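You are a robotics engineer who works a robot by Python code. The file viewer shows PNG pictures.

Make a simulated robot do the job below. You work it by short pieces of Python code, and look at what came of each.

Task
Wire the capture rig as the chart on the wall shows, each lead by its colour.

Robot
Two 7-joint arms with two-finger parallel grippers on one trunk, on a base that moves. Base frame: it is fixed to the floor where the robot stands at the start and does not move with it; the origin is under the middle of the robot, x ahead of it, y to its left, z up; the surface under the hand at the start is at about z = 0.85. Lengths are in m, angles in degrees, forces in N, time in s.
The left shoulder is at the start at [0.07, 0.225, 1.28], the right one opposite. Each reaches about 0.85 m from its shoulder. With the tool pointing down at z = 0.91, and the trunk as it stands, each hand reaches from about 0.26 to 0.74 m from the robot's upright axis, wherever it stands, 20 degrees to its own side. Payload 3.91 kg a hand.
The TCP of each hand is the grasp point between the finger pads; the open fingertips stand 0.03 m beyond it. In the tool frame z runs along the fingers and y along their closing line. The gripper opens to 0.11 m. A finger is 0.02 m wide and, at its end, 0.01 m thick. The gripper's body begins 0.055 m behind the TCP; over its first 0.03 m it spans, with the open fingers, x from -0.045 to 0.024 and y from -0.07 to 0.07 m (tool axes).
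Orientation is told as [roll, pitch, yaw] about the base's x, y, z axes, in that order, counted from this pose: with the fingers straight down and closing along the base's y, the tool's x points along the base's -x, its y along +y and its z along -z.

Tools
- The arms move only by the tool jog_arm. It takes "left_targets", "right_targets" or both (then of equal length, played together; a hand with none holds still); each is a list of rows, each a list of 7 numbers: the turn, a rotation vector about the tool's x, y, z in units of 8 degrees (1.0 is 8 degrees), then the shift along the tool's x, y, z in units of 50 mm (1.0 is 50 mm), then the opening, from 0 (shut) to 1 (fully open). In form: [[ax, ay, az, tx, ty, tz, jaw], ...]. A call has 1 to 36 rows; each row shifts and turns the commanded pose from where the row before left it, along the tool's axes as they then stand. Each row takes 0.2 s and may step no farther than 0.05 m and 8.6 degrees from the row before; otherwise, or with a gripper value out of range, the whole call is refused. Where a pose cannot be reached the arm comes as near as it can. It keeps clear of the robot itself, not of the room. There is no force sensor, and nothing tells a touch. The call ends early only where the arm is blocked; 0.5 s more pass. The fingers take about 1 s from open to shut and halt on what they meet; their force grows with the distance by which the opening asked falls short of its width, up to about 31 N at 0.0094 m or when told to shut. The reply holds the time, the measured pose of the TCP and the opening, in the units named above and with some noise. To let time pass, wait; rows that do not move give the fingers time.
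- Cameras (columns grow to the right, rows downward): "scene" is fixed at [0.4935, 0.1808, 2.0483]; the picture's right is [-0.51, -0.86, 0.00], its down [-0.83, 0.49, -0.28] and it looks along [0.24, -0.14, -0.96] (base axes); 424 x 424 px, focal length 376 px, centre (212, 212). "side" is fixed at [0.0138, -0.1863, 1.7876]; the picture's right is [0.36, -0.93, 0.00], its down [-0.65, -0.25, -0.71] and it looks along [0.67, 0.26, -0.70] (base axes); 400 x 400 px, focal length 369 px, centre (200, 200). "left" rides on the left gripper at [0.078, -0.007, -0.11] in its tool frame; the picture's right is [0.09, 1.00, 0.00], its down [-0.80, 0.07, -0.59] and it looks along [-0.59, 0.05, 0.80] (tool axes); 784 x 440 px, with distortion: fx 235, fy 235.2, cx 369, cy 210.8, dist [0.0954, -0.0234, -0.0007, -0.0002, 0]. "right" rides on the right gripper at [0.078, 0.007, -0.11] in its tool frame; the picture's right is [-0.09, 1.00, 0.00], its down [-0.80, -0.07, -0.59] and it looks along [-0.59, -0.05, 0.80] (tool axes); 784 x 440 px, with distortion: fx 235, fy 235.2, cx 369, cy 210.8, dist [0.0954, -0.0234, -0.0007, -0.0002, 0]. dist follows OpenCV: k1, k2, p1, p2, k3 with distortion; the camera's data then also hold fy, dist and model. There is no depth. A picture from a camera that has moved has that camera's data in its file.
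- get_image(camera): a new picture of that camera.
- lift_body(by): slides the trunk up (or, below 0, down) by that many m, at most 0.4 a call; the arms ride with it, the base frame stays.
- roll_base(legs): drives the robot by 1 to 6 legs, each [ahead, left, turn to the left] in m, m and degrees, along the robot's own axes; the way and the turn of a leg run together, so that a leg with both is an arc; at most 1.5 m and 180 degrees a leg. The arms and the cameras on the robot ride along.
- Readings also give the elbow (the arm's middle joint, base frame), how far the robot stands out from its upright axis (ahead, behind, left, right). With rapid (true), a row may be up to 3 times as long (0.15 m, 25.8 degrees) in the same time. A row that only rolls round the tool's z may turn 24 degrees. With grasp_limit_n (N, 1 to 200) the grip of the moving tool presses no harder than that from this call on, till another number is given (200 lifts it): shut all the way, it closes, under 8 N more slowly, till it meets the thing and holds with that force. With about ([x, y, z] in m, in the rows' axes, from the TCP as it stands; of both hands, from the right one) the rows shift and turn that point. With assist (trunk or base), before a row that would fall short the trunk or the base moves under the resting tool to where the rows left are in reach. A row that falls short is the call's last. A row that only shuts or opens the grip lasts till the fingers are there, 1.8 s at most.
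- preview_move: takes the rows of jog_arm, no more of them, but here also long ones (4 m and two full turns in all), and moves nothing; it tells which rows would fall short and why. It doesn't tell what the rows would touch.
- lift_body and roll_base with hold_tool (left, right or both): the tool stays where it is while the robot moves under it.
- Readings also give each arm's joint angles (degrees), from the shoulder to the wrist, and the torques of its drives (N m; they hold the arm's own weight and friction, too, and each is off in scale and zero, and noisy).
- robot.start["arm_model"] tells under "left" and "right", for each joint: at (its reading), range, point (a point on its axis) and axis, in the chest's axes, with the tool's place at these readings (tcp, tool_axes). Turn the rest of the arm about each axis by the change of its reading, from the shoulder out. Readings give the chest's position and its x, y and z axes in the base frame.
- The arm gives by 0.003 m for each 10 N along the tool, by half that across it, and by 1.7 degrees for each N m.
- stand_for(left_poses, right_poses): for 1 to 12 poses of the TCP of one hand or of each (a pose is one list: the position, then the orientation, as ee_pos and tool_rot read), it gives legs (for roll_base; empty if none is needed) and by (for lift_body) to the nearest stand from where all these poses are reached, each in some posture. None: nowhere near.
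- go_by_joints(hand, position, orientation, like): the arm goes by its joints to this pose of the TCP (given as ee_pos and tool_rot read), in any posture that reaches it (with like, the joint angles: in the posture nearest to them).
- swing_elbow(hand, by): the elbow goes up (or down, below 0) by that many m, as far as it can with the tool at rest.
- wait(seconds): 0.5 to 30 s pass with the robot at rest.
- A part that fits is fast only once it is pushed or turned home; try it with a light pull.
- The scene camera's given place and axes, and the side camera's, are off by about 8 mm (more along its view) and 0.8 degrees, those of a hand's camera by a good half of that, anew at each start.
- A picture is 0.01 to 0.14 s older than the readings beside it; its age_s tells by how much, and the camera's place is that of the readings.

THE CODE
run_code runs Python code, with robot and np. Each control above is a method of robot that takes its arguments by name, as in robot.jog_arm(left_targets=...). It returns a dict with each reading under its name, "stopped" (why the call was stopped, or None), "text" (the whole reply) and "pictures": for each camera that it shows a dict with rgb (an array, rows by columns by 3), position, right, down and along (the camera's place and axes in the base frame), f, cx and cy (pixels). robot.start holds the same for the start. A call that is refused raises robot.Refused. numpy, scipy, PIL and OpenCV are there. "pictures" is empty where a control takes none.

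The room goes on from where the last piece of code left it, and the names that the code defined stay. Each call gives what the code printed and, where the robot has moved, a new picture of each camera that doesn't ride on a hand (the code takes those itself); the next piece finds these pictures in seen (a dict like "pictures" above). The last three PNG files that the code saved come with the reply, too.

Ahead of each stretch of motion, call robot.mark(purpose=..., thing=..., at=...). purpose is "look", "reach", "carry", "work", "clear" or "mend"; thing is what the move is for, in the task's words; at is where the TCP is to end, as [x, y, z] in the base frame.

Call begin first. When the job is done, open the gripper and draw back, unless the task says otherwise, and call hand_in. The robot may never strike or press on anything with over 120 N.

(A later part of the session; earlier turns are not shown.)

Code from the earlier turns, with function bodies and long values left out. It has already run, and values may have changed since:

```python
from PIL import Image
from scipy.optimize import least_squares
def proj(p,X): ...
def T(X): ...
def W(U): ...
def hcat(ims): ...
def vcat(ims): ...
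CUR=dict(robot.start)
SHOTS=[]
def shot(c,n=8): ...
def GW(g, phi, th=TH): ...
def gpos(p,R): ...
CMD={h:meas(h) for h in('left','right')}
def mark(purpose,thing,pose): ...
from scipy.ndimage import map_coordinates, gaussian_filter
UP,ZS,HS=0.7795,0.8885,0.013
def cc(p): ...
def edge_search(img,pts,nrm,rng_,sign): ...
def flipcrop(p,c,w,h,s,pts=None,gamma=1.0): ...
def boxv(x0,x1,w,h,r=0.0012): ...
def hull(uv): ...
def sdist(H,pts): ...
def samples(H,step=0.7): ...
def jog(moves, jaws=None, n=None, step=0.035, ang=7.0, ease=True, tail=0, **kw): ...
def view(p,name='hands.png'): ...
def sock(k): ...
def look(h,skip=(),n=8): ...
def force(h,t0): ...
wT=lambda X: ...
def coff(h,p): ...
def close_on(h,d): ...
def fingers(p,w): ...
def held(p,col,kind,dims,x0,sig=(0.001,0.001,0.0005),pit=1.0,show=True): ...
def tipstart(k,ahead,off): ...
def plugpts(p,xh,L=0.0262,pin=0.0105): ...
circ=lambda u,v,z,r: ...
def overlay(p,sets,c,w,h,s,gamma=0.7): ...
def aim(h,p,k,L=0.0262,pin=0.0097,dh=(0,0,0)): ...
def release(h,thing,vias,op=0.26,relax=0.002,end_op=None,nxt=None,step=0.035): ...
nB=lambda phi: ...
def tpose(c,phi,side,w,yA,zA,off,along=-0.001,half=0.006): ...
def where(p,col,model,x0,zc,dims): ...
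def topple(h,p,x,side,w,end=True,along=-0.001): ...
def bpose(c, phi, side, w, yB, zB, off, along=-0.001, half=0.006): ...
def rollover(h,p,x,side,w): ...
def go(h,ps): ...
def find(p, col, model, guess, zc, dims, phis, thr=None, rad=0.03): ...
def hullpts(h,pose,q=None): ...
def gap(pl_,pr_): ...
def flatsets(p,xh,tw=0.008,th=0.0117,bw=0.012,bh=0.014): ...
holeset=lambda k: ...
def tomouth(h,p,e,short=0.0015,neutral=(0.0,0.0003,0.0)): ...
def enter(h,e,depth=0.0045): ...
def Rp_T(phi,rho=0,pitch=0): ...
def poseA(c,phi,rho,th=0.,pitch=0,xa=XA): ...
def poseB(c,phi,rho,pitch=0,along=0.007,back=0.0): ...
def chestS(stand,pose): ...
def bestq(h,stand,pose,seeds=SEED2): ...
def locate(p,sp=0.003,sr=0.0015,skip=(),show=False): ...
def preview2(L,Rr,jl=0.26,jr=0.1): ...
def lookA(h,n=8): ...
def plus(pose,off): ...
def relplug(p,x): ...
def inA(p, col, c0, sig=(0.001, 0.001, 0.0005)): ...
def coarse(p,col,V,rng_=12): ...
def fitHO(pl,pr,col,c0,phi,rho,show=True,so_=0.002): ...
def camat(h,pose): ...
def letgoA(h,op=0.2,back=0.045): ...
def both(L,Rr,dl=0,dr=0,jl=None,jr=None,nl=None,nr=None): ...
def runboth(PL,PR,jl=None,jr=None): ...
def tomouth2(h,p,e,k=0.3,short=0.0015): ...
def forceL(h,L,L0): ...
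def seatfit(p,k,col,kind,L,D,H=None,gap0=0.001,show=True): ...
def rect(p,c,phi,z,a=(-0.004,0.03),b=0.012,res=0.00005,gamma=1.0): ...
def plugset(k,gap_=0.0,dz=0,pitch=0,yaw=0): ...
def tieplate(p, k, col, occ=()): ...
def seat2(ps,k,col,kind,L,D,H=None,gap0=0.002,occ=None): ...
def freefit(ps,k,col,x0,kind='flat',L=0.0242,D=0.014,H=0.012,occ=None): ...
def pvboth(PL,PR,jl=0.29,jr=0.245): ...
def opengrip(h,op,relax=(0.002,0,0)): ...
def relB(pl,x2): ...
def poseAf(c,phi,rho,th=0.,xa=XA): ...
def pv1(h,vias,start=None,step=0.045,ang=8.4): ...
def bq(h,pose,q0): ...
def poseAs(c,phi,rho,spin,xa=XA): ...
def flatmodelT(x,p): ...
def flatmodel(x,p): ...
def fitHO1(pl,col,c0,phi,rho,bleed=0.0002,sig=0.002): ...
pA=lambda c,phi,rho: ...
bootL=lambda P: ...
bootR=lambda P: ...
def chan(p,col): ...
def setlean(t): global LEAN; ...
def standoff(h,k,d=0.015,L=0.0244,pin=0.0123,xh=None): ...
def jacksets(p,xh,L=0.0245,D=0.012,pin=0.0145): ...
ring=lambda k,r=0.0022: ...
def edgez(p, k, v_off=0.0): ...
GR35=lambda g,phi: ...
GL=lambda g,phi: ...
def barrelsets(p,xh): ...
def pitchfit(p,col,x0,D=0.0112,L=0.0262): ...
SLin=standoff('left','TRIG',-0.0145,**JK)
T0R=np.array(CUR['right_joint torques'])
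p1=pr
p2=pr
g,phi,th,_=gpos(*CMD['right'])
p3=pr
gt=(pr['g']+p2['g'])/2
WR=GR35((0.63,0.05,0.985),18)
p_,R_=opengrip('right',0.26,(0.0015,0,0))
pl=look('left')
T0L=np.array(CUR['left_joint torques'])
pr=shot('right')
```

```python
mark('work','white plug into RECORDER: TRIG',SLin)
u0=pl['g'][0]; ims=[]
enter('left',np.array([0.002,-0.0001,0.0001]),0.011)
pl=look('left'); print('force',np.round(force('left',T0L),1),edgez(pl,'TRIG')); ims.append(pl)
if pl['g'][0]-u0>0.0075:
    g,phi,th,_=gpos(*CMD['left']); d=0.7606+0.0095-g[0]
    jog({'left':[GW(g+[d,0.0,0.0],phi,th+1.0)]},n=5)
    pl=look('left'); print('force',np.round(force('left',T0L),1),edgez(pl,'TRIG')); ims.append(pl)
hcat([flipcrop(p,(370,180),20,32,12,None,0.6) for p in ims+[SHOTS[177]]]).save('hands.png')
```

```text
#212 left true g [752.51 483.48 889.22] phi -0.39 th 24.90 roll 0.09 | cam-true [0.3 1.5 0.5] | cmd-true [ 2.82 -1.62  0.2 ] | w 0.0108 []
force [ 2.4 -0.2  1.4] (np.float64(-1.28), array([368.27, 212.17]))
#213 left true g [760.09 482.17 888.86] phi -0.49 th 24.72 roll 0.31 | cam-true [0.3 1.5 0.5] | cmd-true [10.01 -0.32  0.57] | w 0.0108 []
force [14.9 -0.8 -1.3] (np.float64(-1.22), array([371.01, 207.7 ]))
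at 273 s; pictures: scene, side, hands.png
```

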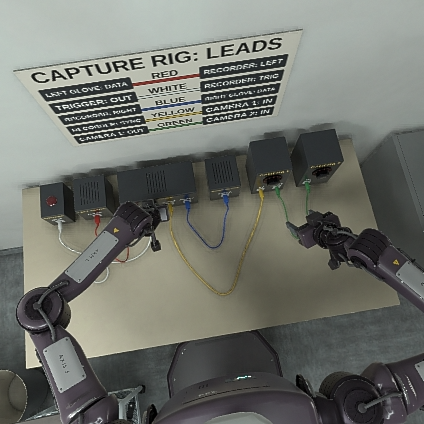

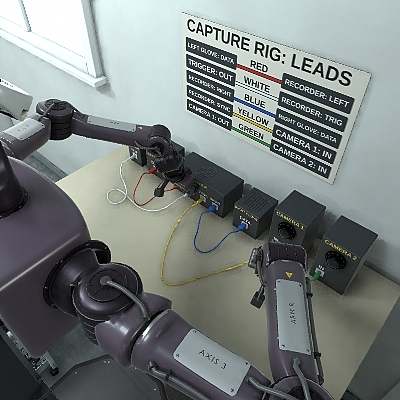

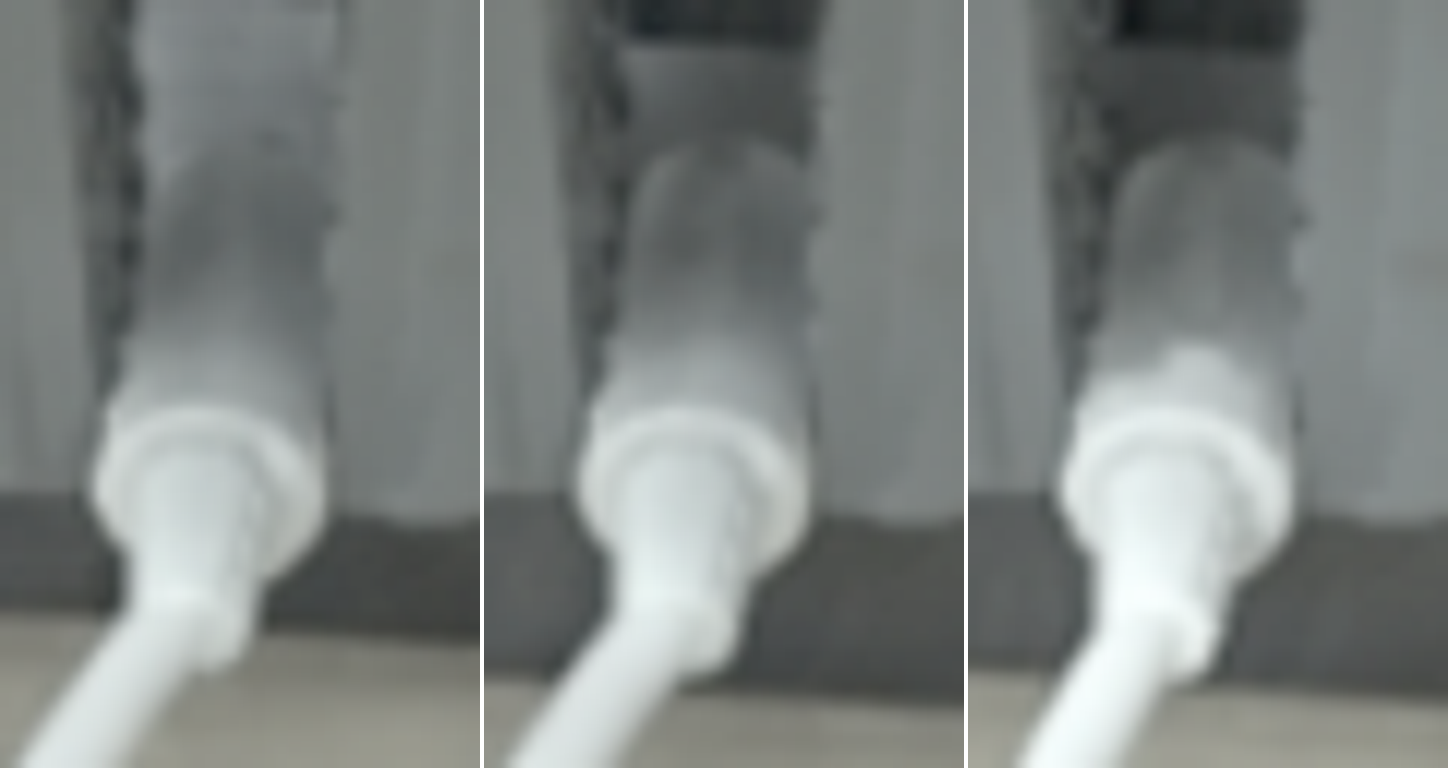

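```python
pa=pl; g,phi,th,_=gpos(*CMD['left'])
jog({'left':[GW(g+[0.0035,0.0,0.0002],phi,th+0.4)]},n=2)
pl=look('left'); print('force',np.round(force('left',T0L),1),edgez(pl,'TRIG')); pb=pl
gt=(pl['g']+pa['g'])/2; mark('work','white plug: light pull',GW(gt,0))
jog({'left':[GW(gt+[-0.0036,-0.0008,0.0005],-0.4,24.9)]},n=5)
pl=look('left'); print('force',np.round(force('left',T0L),1),edgez(pl,'TRIG'))
hcat([flipcrop(p,(370,182),20,32,12,None,0.6) for p in(pa,pb,pl)]).save('hands.png')
```

```text
#214 left true g [761.71 484.73 887.84] phi -0.53 th 24.58 roll 0.10 | cam-true [0.3 1.5 0.5] | cmd-true [11.89 -2.87  1.79] | w 0.0107 []
force [17.  -0.1 -0.3] (np.float64(-1.81), array([367.4 , 206.88]))
#215 left true g [761.57 483.4  888.99] phi -0.36 th 25.50 roll -0.09 | cam-true [0.3 1.5 0.5] | cmd-true [-4.27 -0.75 -0.15] | w 0.0109 []
force [-7.4  3.1  1.1] (np.float64(-0.54), array([369.18, 207.05]))
at 275 s; pictures: scene, side, hands.png
```

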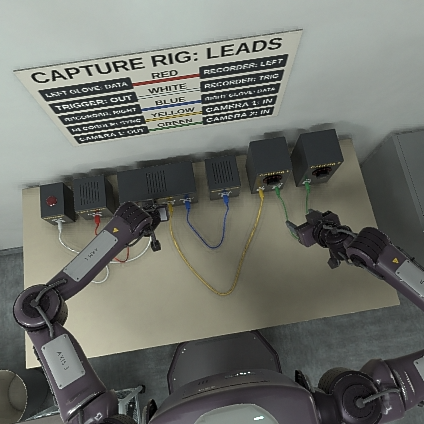

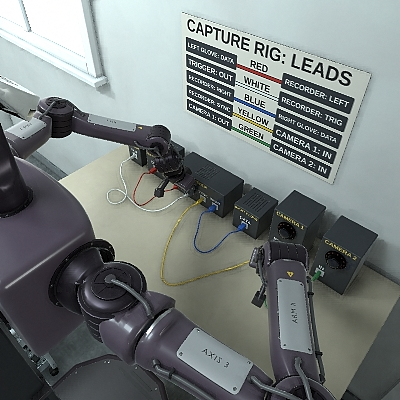

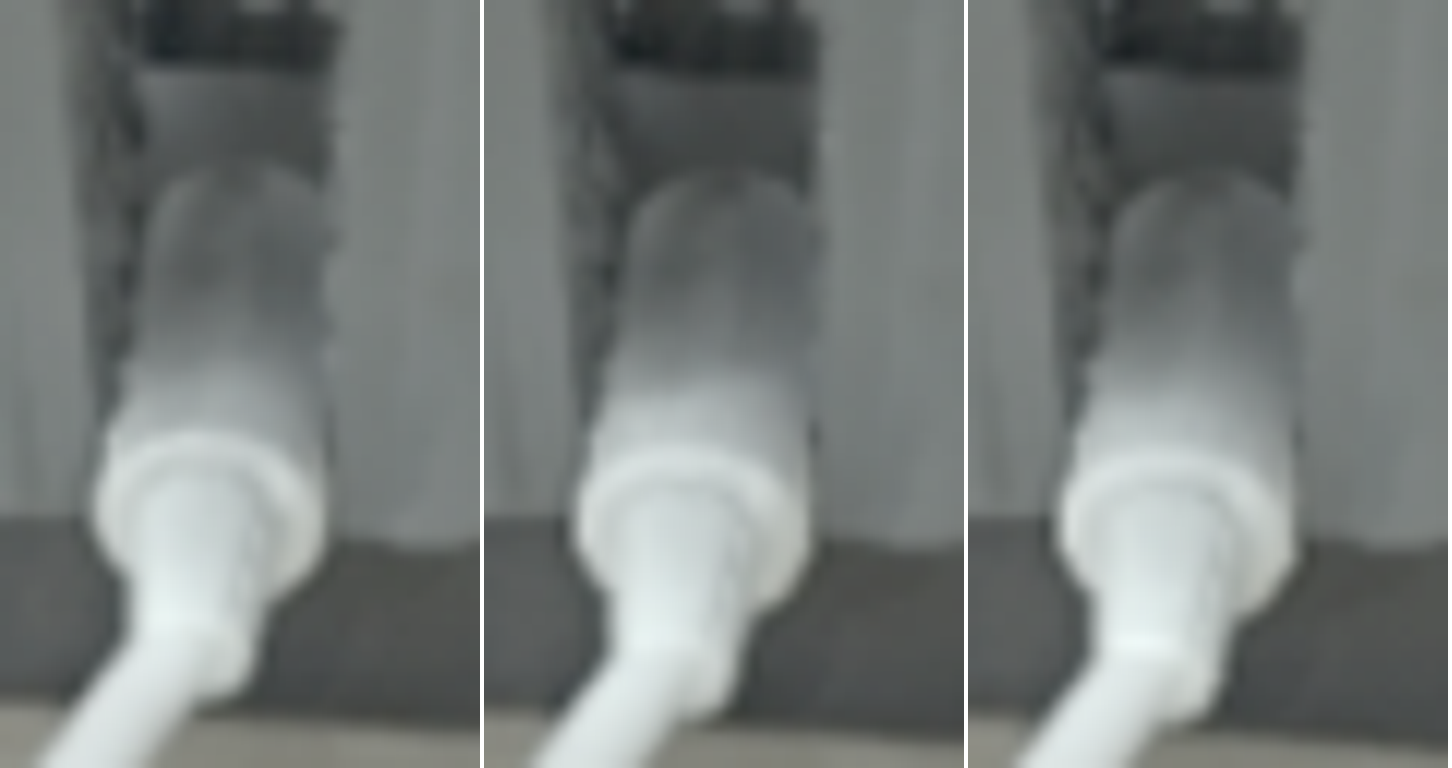

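```python
WL=GW(np.array([0.645,0.61,0.99]),0,30)
mark('clear','white plug in RECORDER: TRIG',WL)
p_,R_=opengrip('left',0.24,(0.002,0,0))
jog({'left':[(p_-R_[:,2]*0.032+W([-0.012,0,0]),R_),GW(np.array([0.69,0.52,0.965]),0,28),WL]},{'left':lambda i,n:0.24 if i<4 else 0.8},n=10)
pl=shot('left',16); locate(pl); pr=shot('right',16); locate(pr); view(pl,'left.png')
row1=[overlay(pl,[],W(sock(k)-[0.008,0,0]),17,17,9,0.8) for k in('TRIGGER','LG','LEFT','TRIG','SYNC')]
row2=[overlay(pr,[],W(sock(k)-[0.008,0,0]),17,17,9,0.8) for k in('RIGHT','RG','C1IN','C1OUT','C2IN')]
row3=[overlay(pr,[],W(sock(k)-[0.008,0,0]),17,17,9,0.8) for k in('TRIGGER','LG','LEFT','TRIG','SYNC')]
vcat([hcat(row1),hcat(row2),hcat(row3)]).save('seats.png')
sc=shot('scene'); Image.fromarray(sc['rgb']).resize((1272,1272),Image.LANCZOS).save('scene.png')
```

```text
at 278 s; pictures: scene, side, left.png, seats.png, scene.png
```

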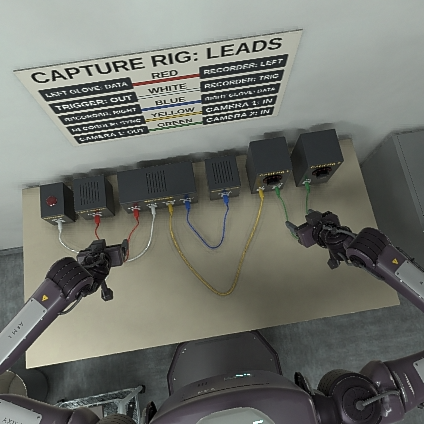

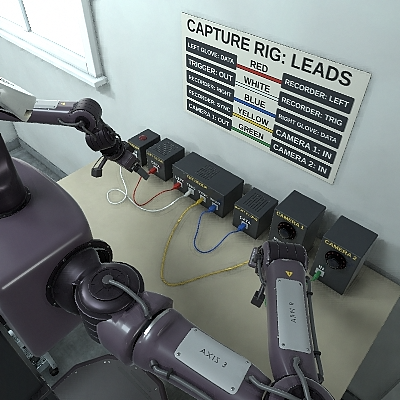

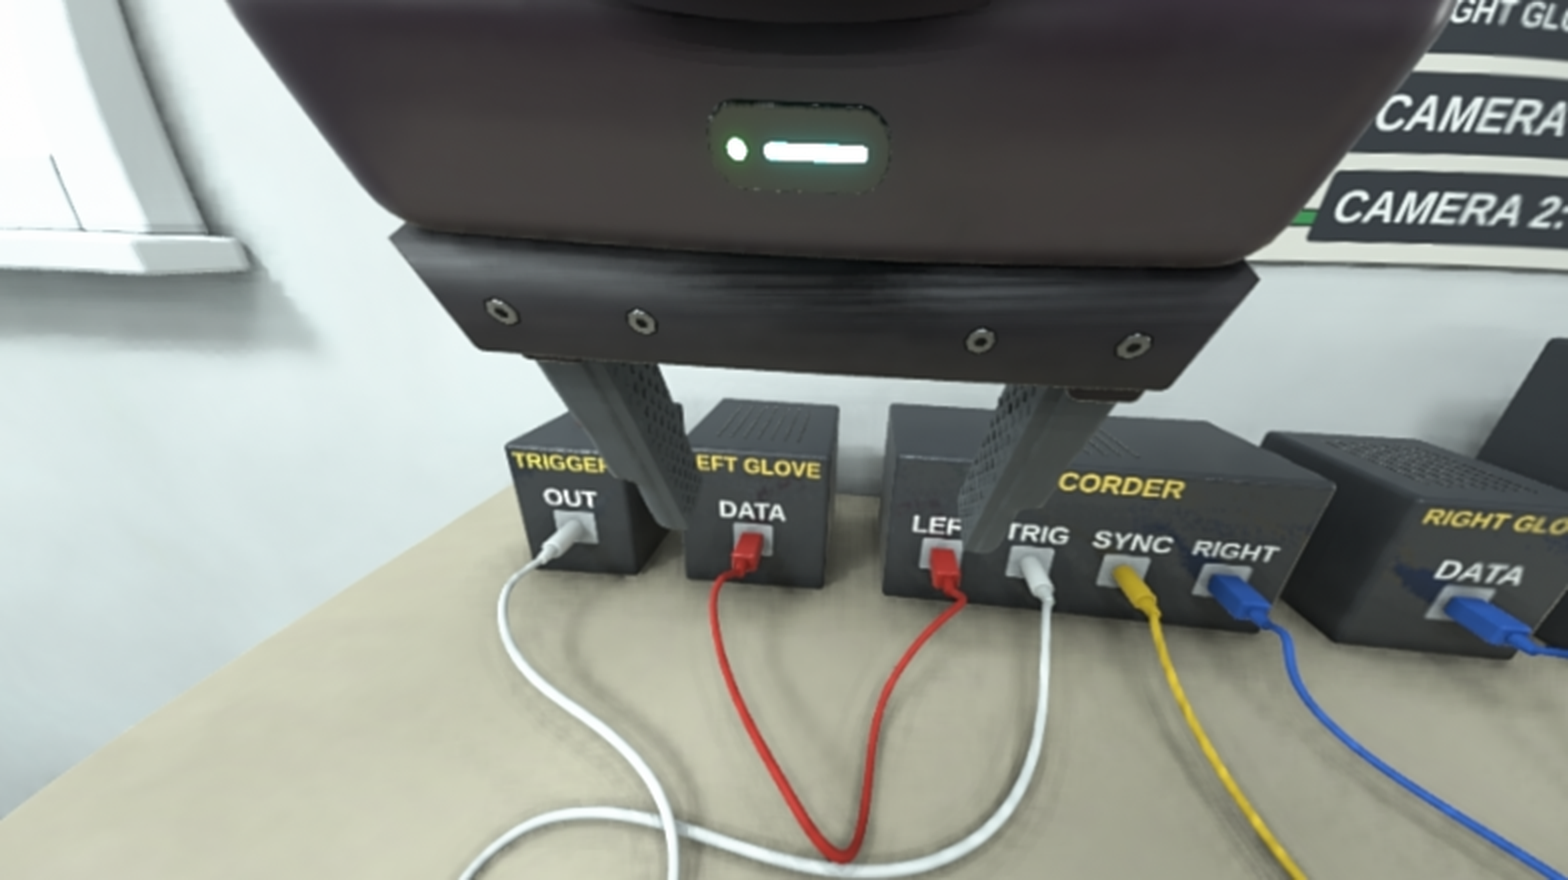

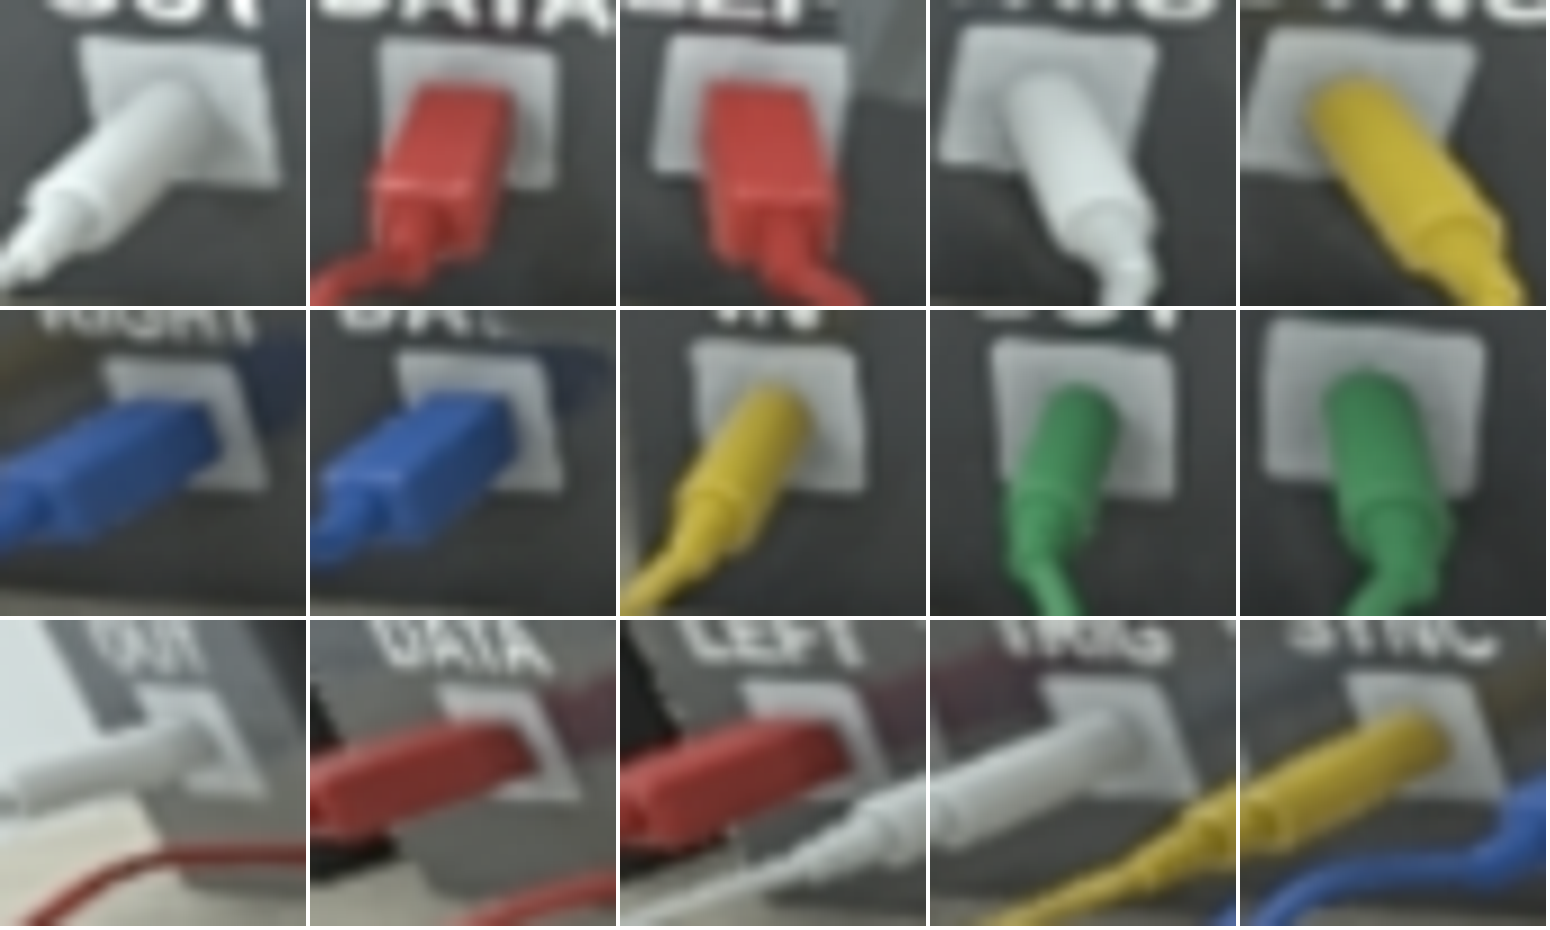

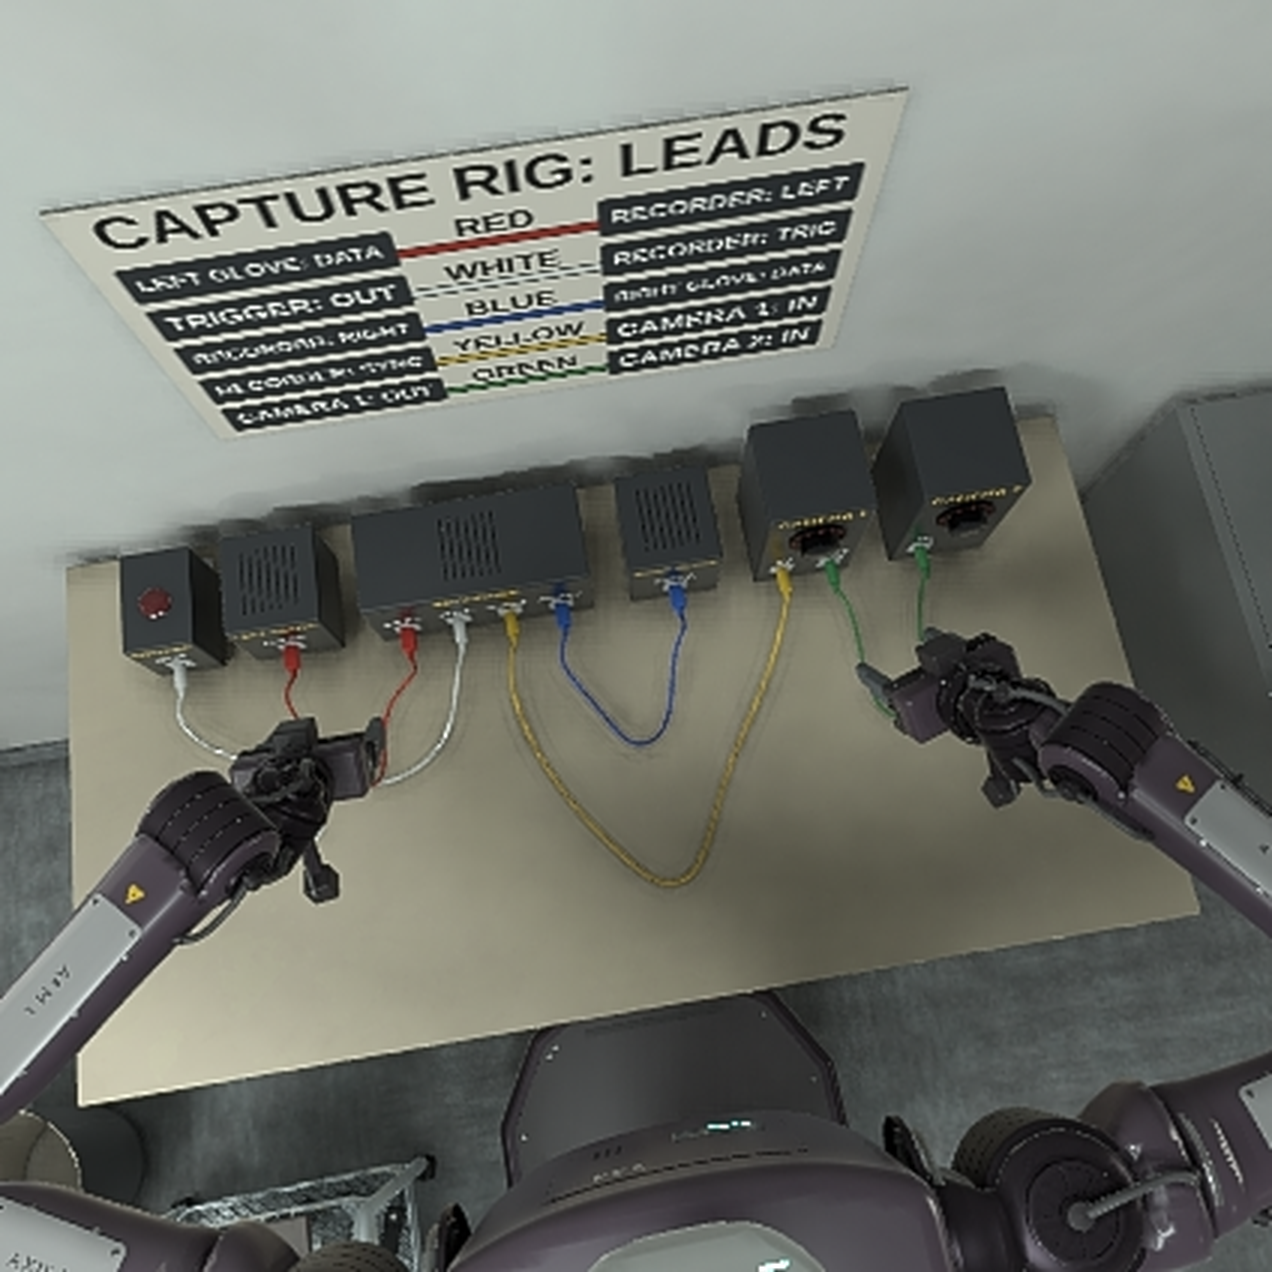

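```python
_chan1=chan
def chan(p,col):
    f=p['f32']
    if col=='green2': return 200*(f[...,1]-f[...,0])/(f[...,1]+f[...,0]+10)
    return _chan1(p,col)
def tie2(p,k,L,D,H):
    # tie the picture to the plate's edges, leaving out the part hidden by the plug
    q=cc(p); s=sock(k); V=W([s+[0,a*HS,b*HS] for a,b in[(-1,-1),(1,-1),(1,1),(-1,1)]]); g=p['f32'].min(2); P,n=samples(hull(proj(q,V)),0.7); best=(-1e9,None)
    ok0=sdist(hull(proj(q,W(boxv(-L-0.012,0,D,H)+s))),P)>2.0; P,n=P[ok0],n[ok0]
    for dx in np.arange(-5,5.1,.5):
        for dy in np.arange(-5,5.1,.5):
            Q=P+[dx,dy]; v=map_coordinates(g,(Q-1.0*n).T[::-1],order=1)-map_coordinates(g,(Q+1.0*n).T[::-1],order=1); sc_=np.clip(v,0,50).mean()
            if sc_>best[0]: best=(sc_,np.array([dx,dy]))
    d=best[1]
    for it in range(2):
        e,st=edge_search(g,P+d,n,1.3,-1); ok=st>0.4*np.percentile(st,80)
        d=least_squares(lambda x:(((e-P-x)*n).sum(1))[ok]/0.25,d,loss='soft_l1').x
    q2=dict(q); q2['cx']=q['cx']+d[0]; q2['cy']=q['cy']+d[1]; p['q_']=q2
ims=[]
for k,col,kind,L,D,H,ps in[('TRIGGER','white','round',0.025,0.0116,0.0116,[pl]),('LG','red','flat',0.0242,0.014,0.012,[pl,pr]),('LEFT','red','flat',0.0242,0.014,0.012,[pl,pr]),('TRIG','white','round',0.025,0.0116,0.0116,[pl]),('SYNC','yellow','round',0.026,0.011,0.011,[pl,pr]),('RIGHT','blue','flat',0.0242,0.014,0.012,[pl,pr]),('RG','blue','flat',0.0242,0.014,0.012,[pl,pr]),('C1IN','yellow','round',0.026,0.011,0.011,[pr]),('C1OUT','green2','round',0.026,0.011,0.011,[pr]),('C2IN','green2','round',0.026,0.011,0.011,[SHOTS[203],pr])]:
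    for p in ps: tie2(p,k,L,D,H)
    x,im=seat2(ps,k,col,kind,L,D,H,gap0=0.0005); ims.append(im.resize((int(im.width*260/im.height),260)))
    for p in ps: p.pop('q_')
vcat([hcat(ims[:4]),hcat(ims[4:7]),hcat(ims[7:])]).save('seats.png')
print(CUR['left_grip_width'],CUR['right_grip_width'],np.round(T(CUR['left_ee_pos']),3),np.round(T(CUR['right_ee_pos']),3))
```

```text
TRIGGER gap 1.14 v,z,yaw,pitch,bleed [ 0.28  0.32  0.22 -0.5   0.25] 10.0 58
LG gap 1.51 v,z,yaw,pitch,bleed [0.73 0.98 0.65 1.39 0.2 ] 19.2 159
LEFT gap 1.81 v,z,yaw,pitch,bleed [-0.02  1.11 -0.58  1.46  0.23] 16.1 165
TRIG gap 1.02 v,z,yaw,pitch,bleed [-0.19  0.11 -1.28  0.07  0.1 ] 18.0 68
SYNC gap 1.28 v,z,yaw,pitch,bleed [0.17 0.81 0.54 3.65 0.25] 12.1 156
RIGHT gap 1.57 v,z,yaw,pitch,bleed [ 0.04  0.65 -0.3   1.54  0.18] 9.4 186
RG gap 1.43 v,z,yaw,pitch,bleed [ 0.18  0.91 -0.26  0.44  0.21] 13.0 208
C1IN gap 0.26 v,z,yaw,pitch,bleed [ 0.67  0.17  0.13 -0.27  0.07] 3.9 57
C1OUT gap -1.15 v,z,yaw,pitch,bleed [ 0.58  0.07 -0.21 -0.34 -0.17] 3.6 50
C2IN gap -0.20 v,z,yaw,pitch,bleed [-0.04  0.97 -1.83  0.62 -0.17] 10.8 155
0.0878 0.066 [0.636 0.612 1.016] [0.623 0.048 1.013]
at 278 s; pictures: seats.png
```

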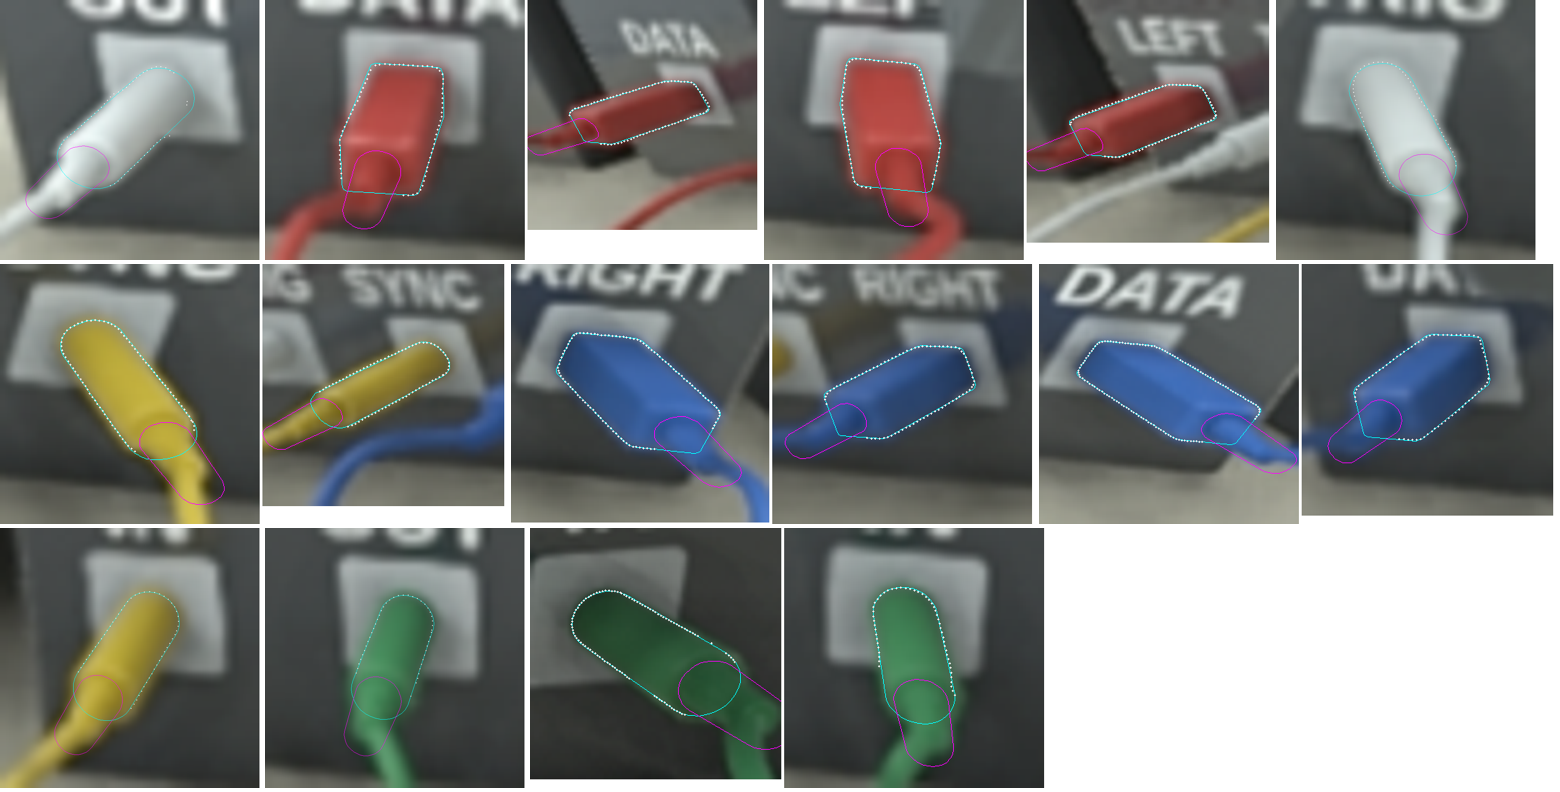

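```python
from PIL import Image
import numpy as np
for c in ["scene","side"]:
    r = robot.get_image(camera=c)
    im = Image.fromarray(np.asarray(r["pictures"][c]["rgb"]).astype(np.uint8))
    im = im.resize((im.width*3, im.height*3), Image.LANCZOS)
    im.save(f"/tmp/final_{c}.png")
print(r["text"][:1200])
```

```text
taken
at 278 s; pictures: final_scene.png, final_side.png
```

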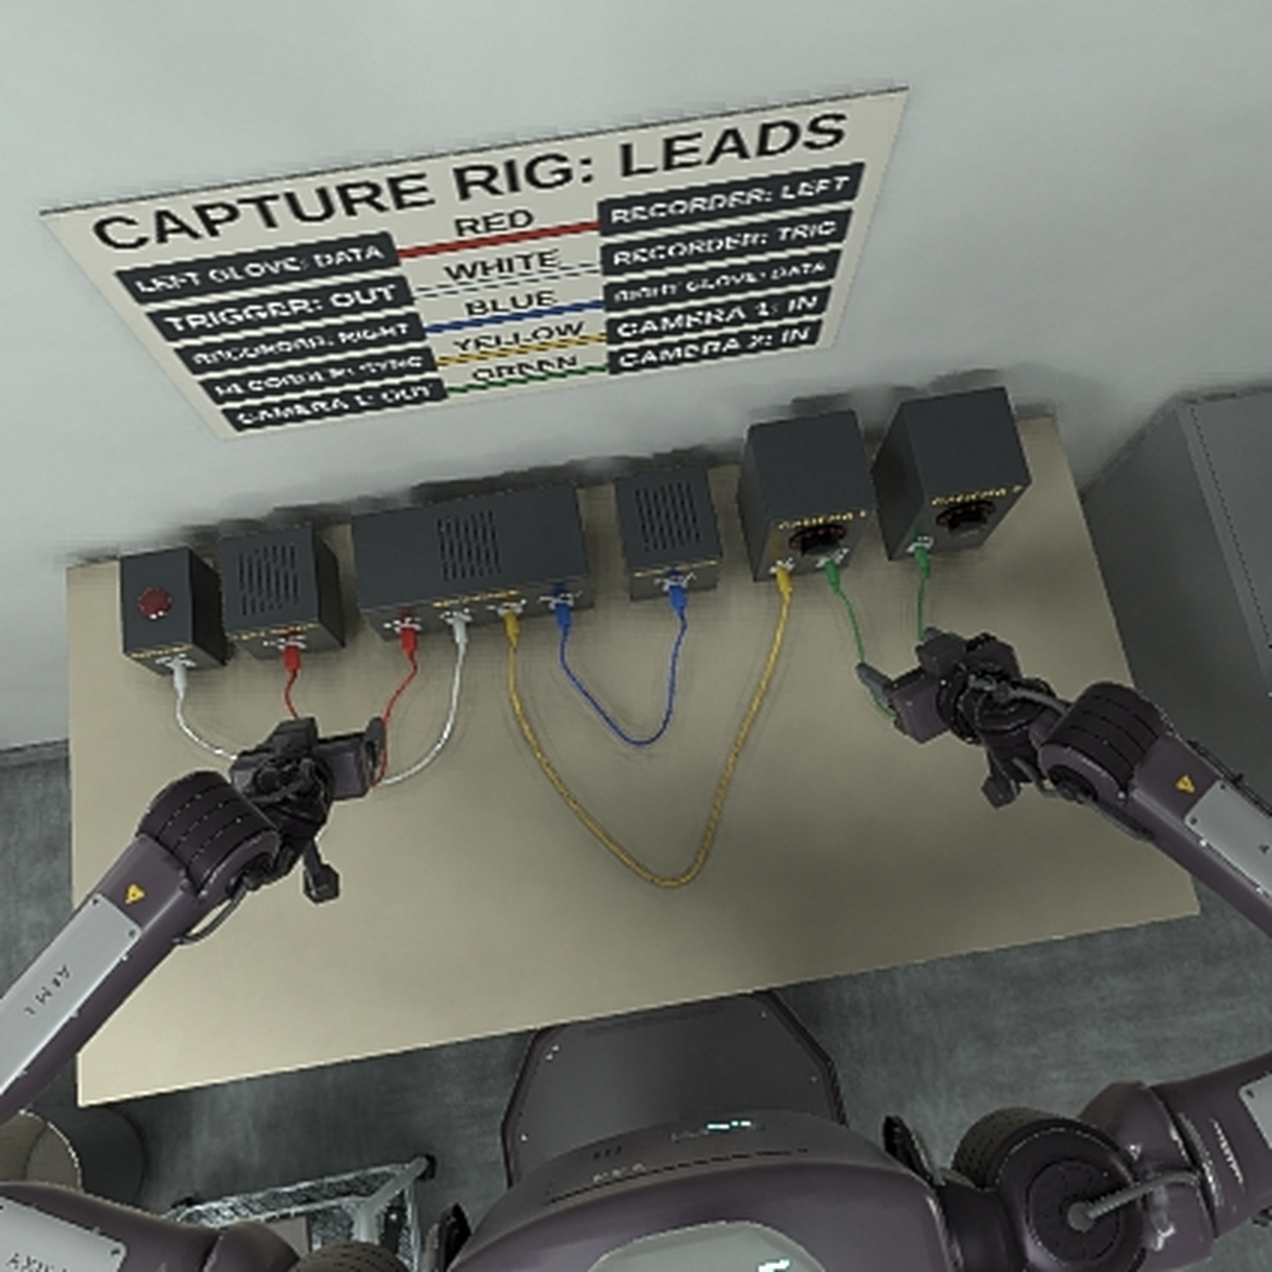

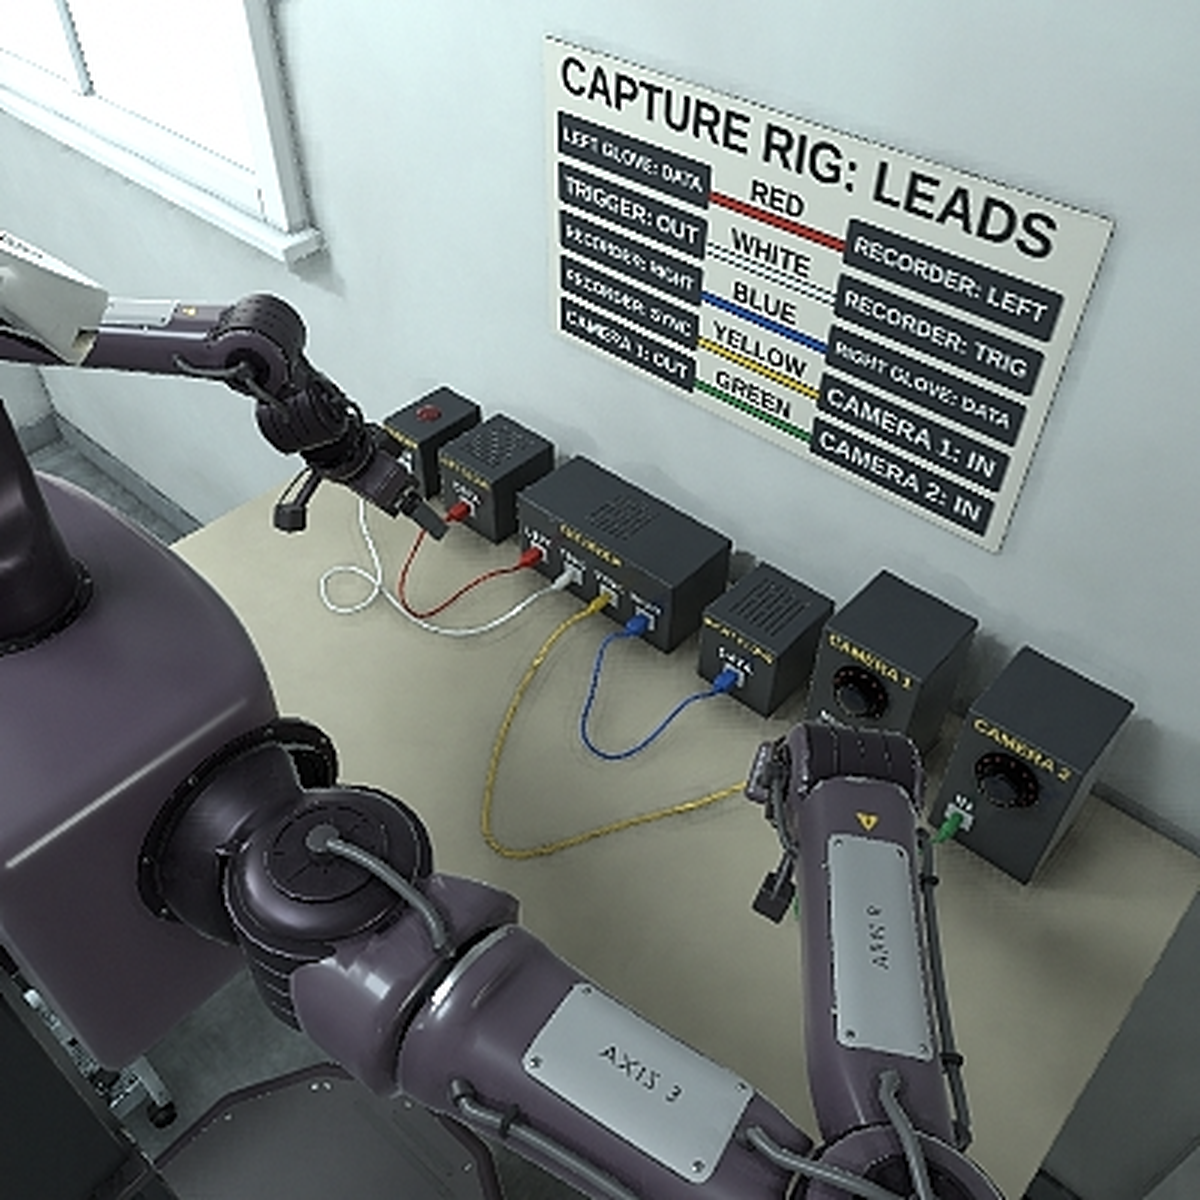

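Request:
hand_in()

```text
Handed in.
```

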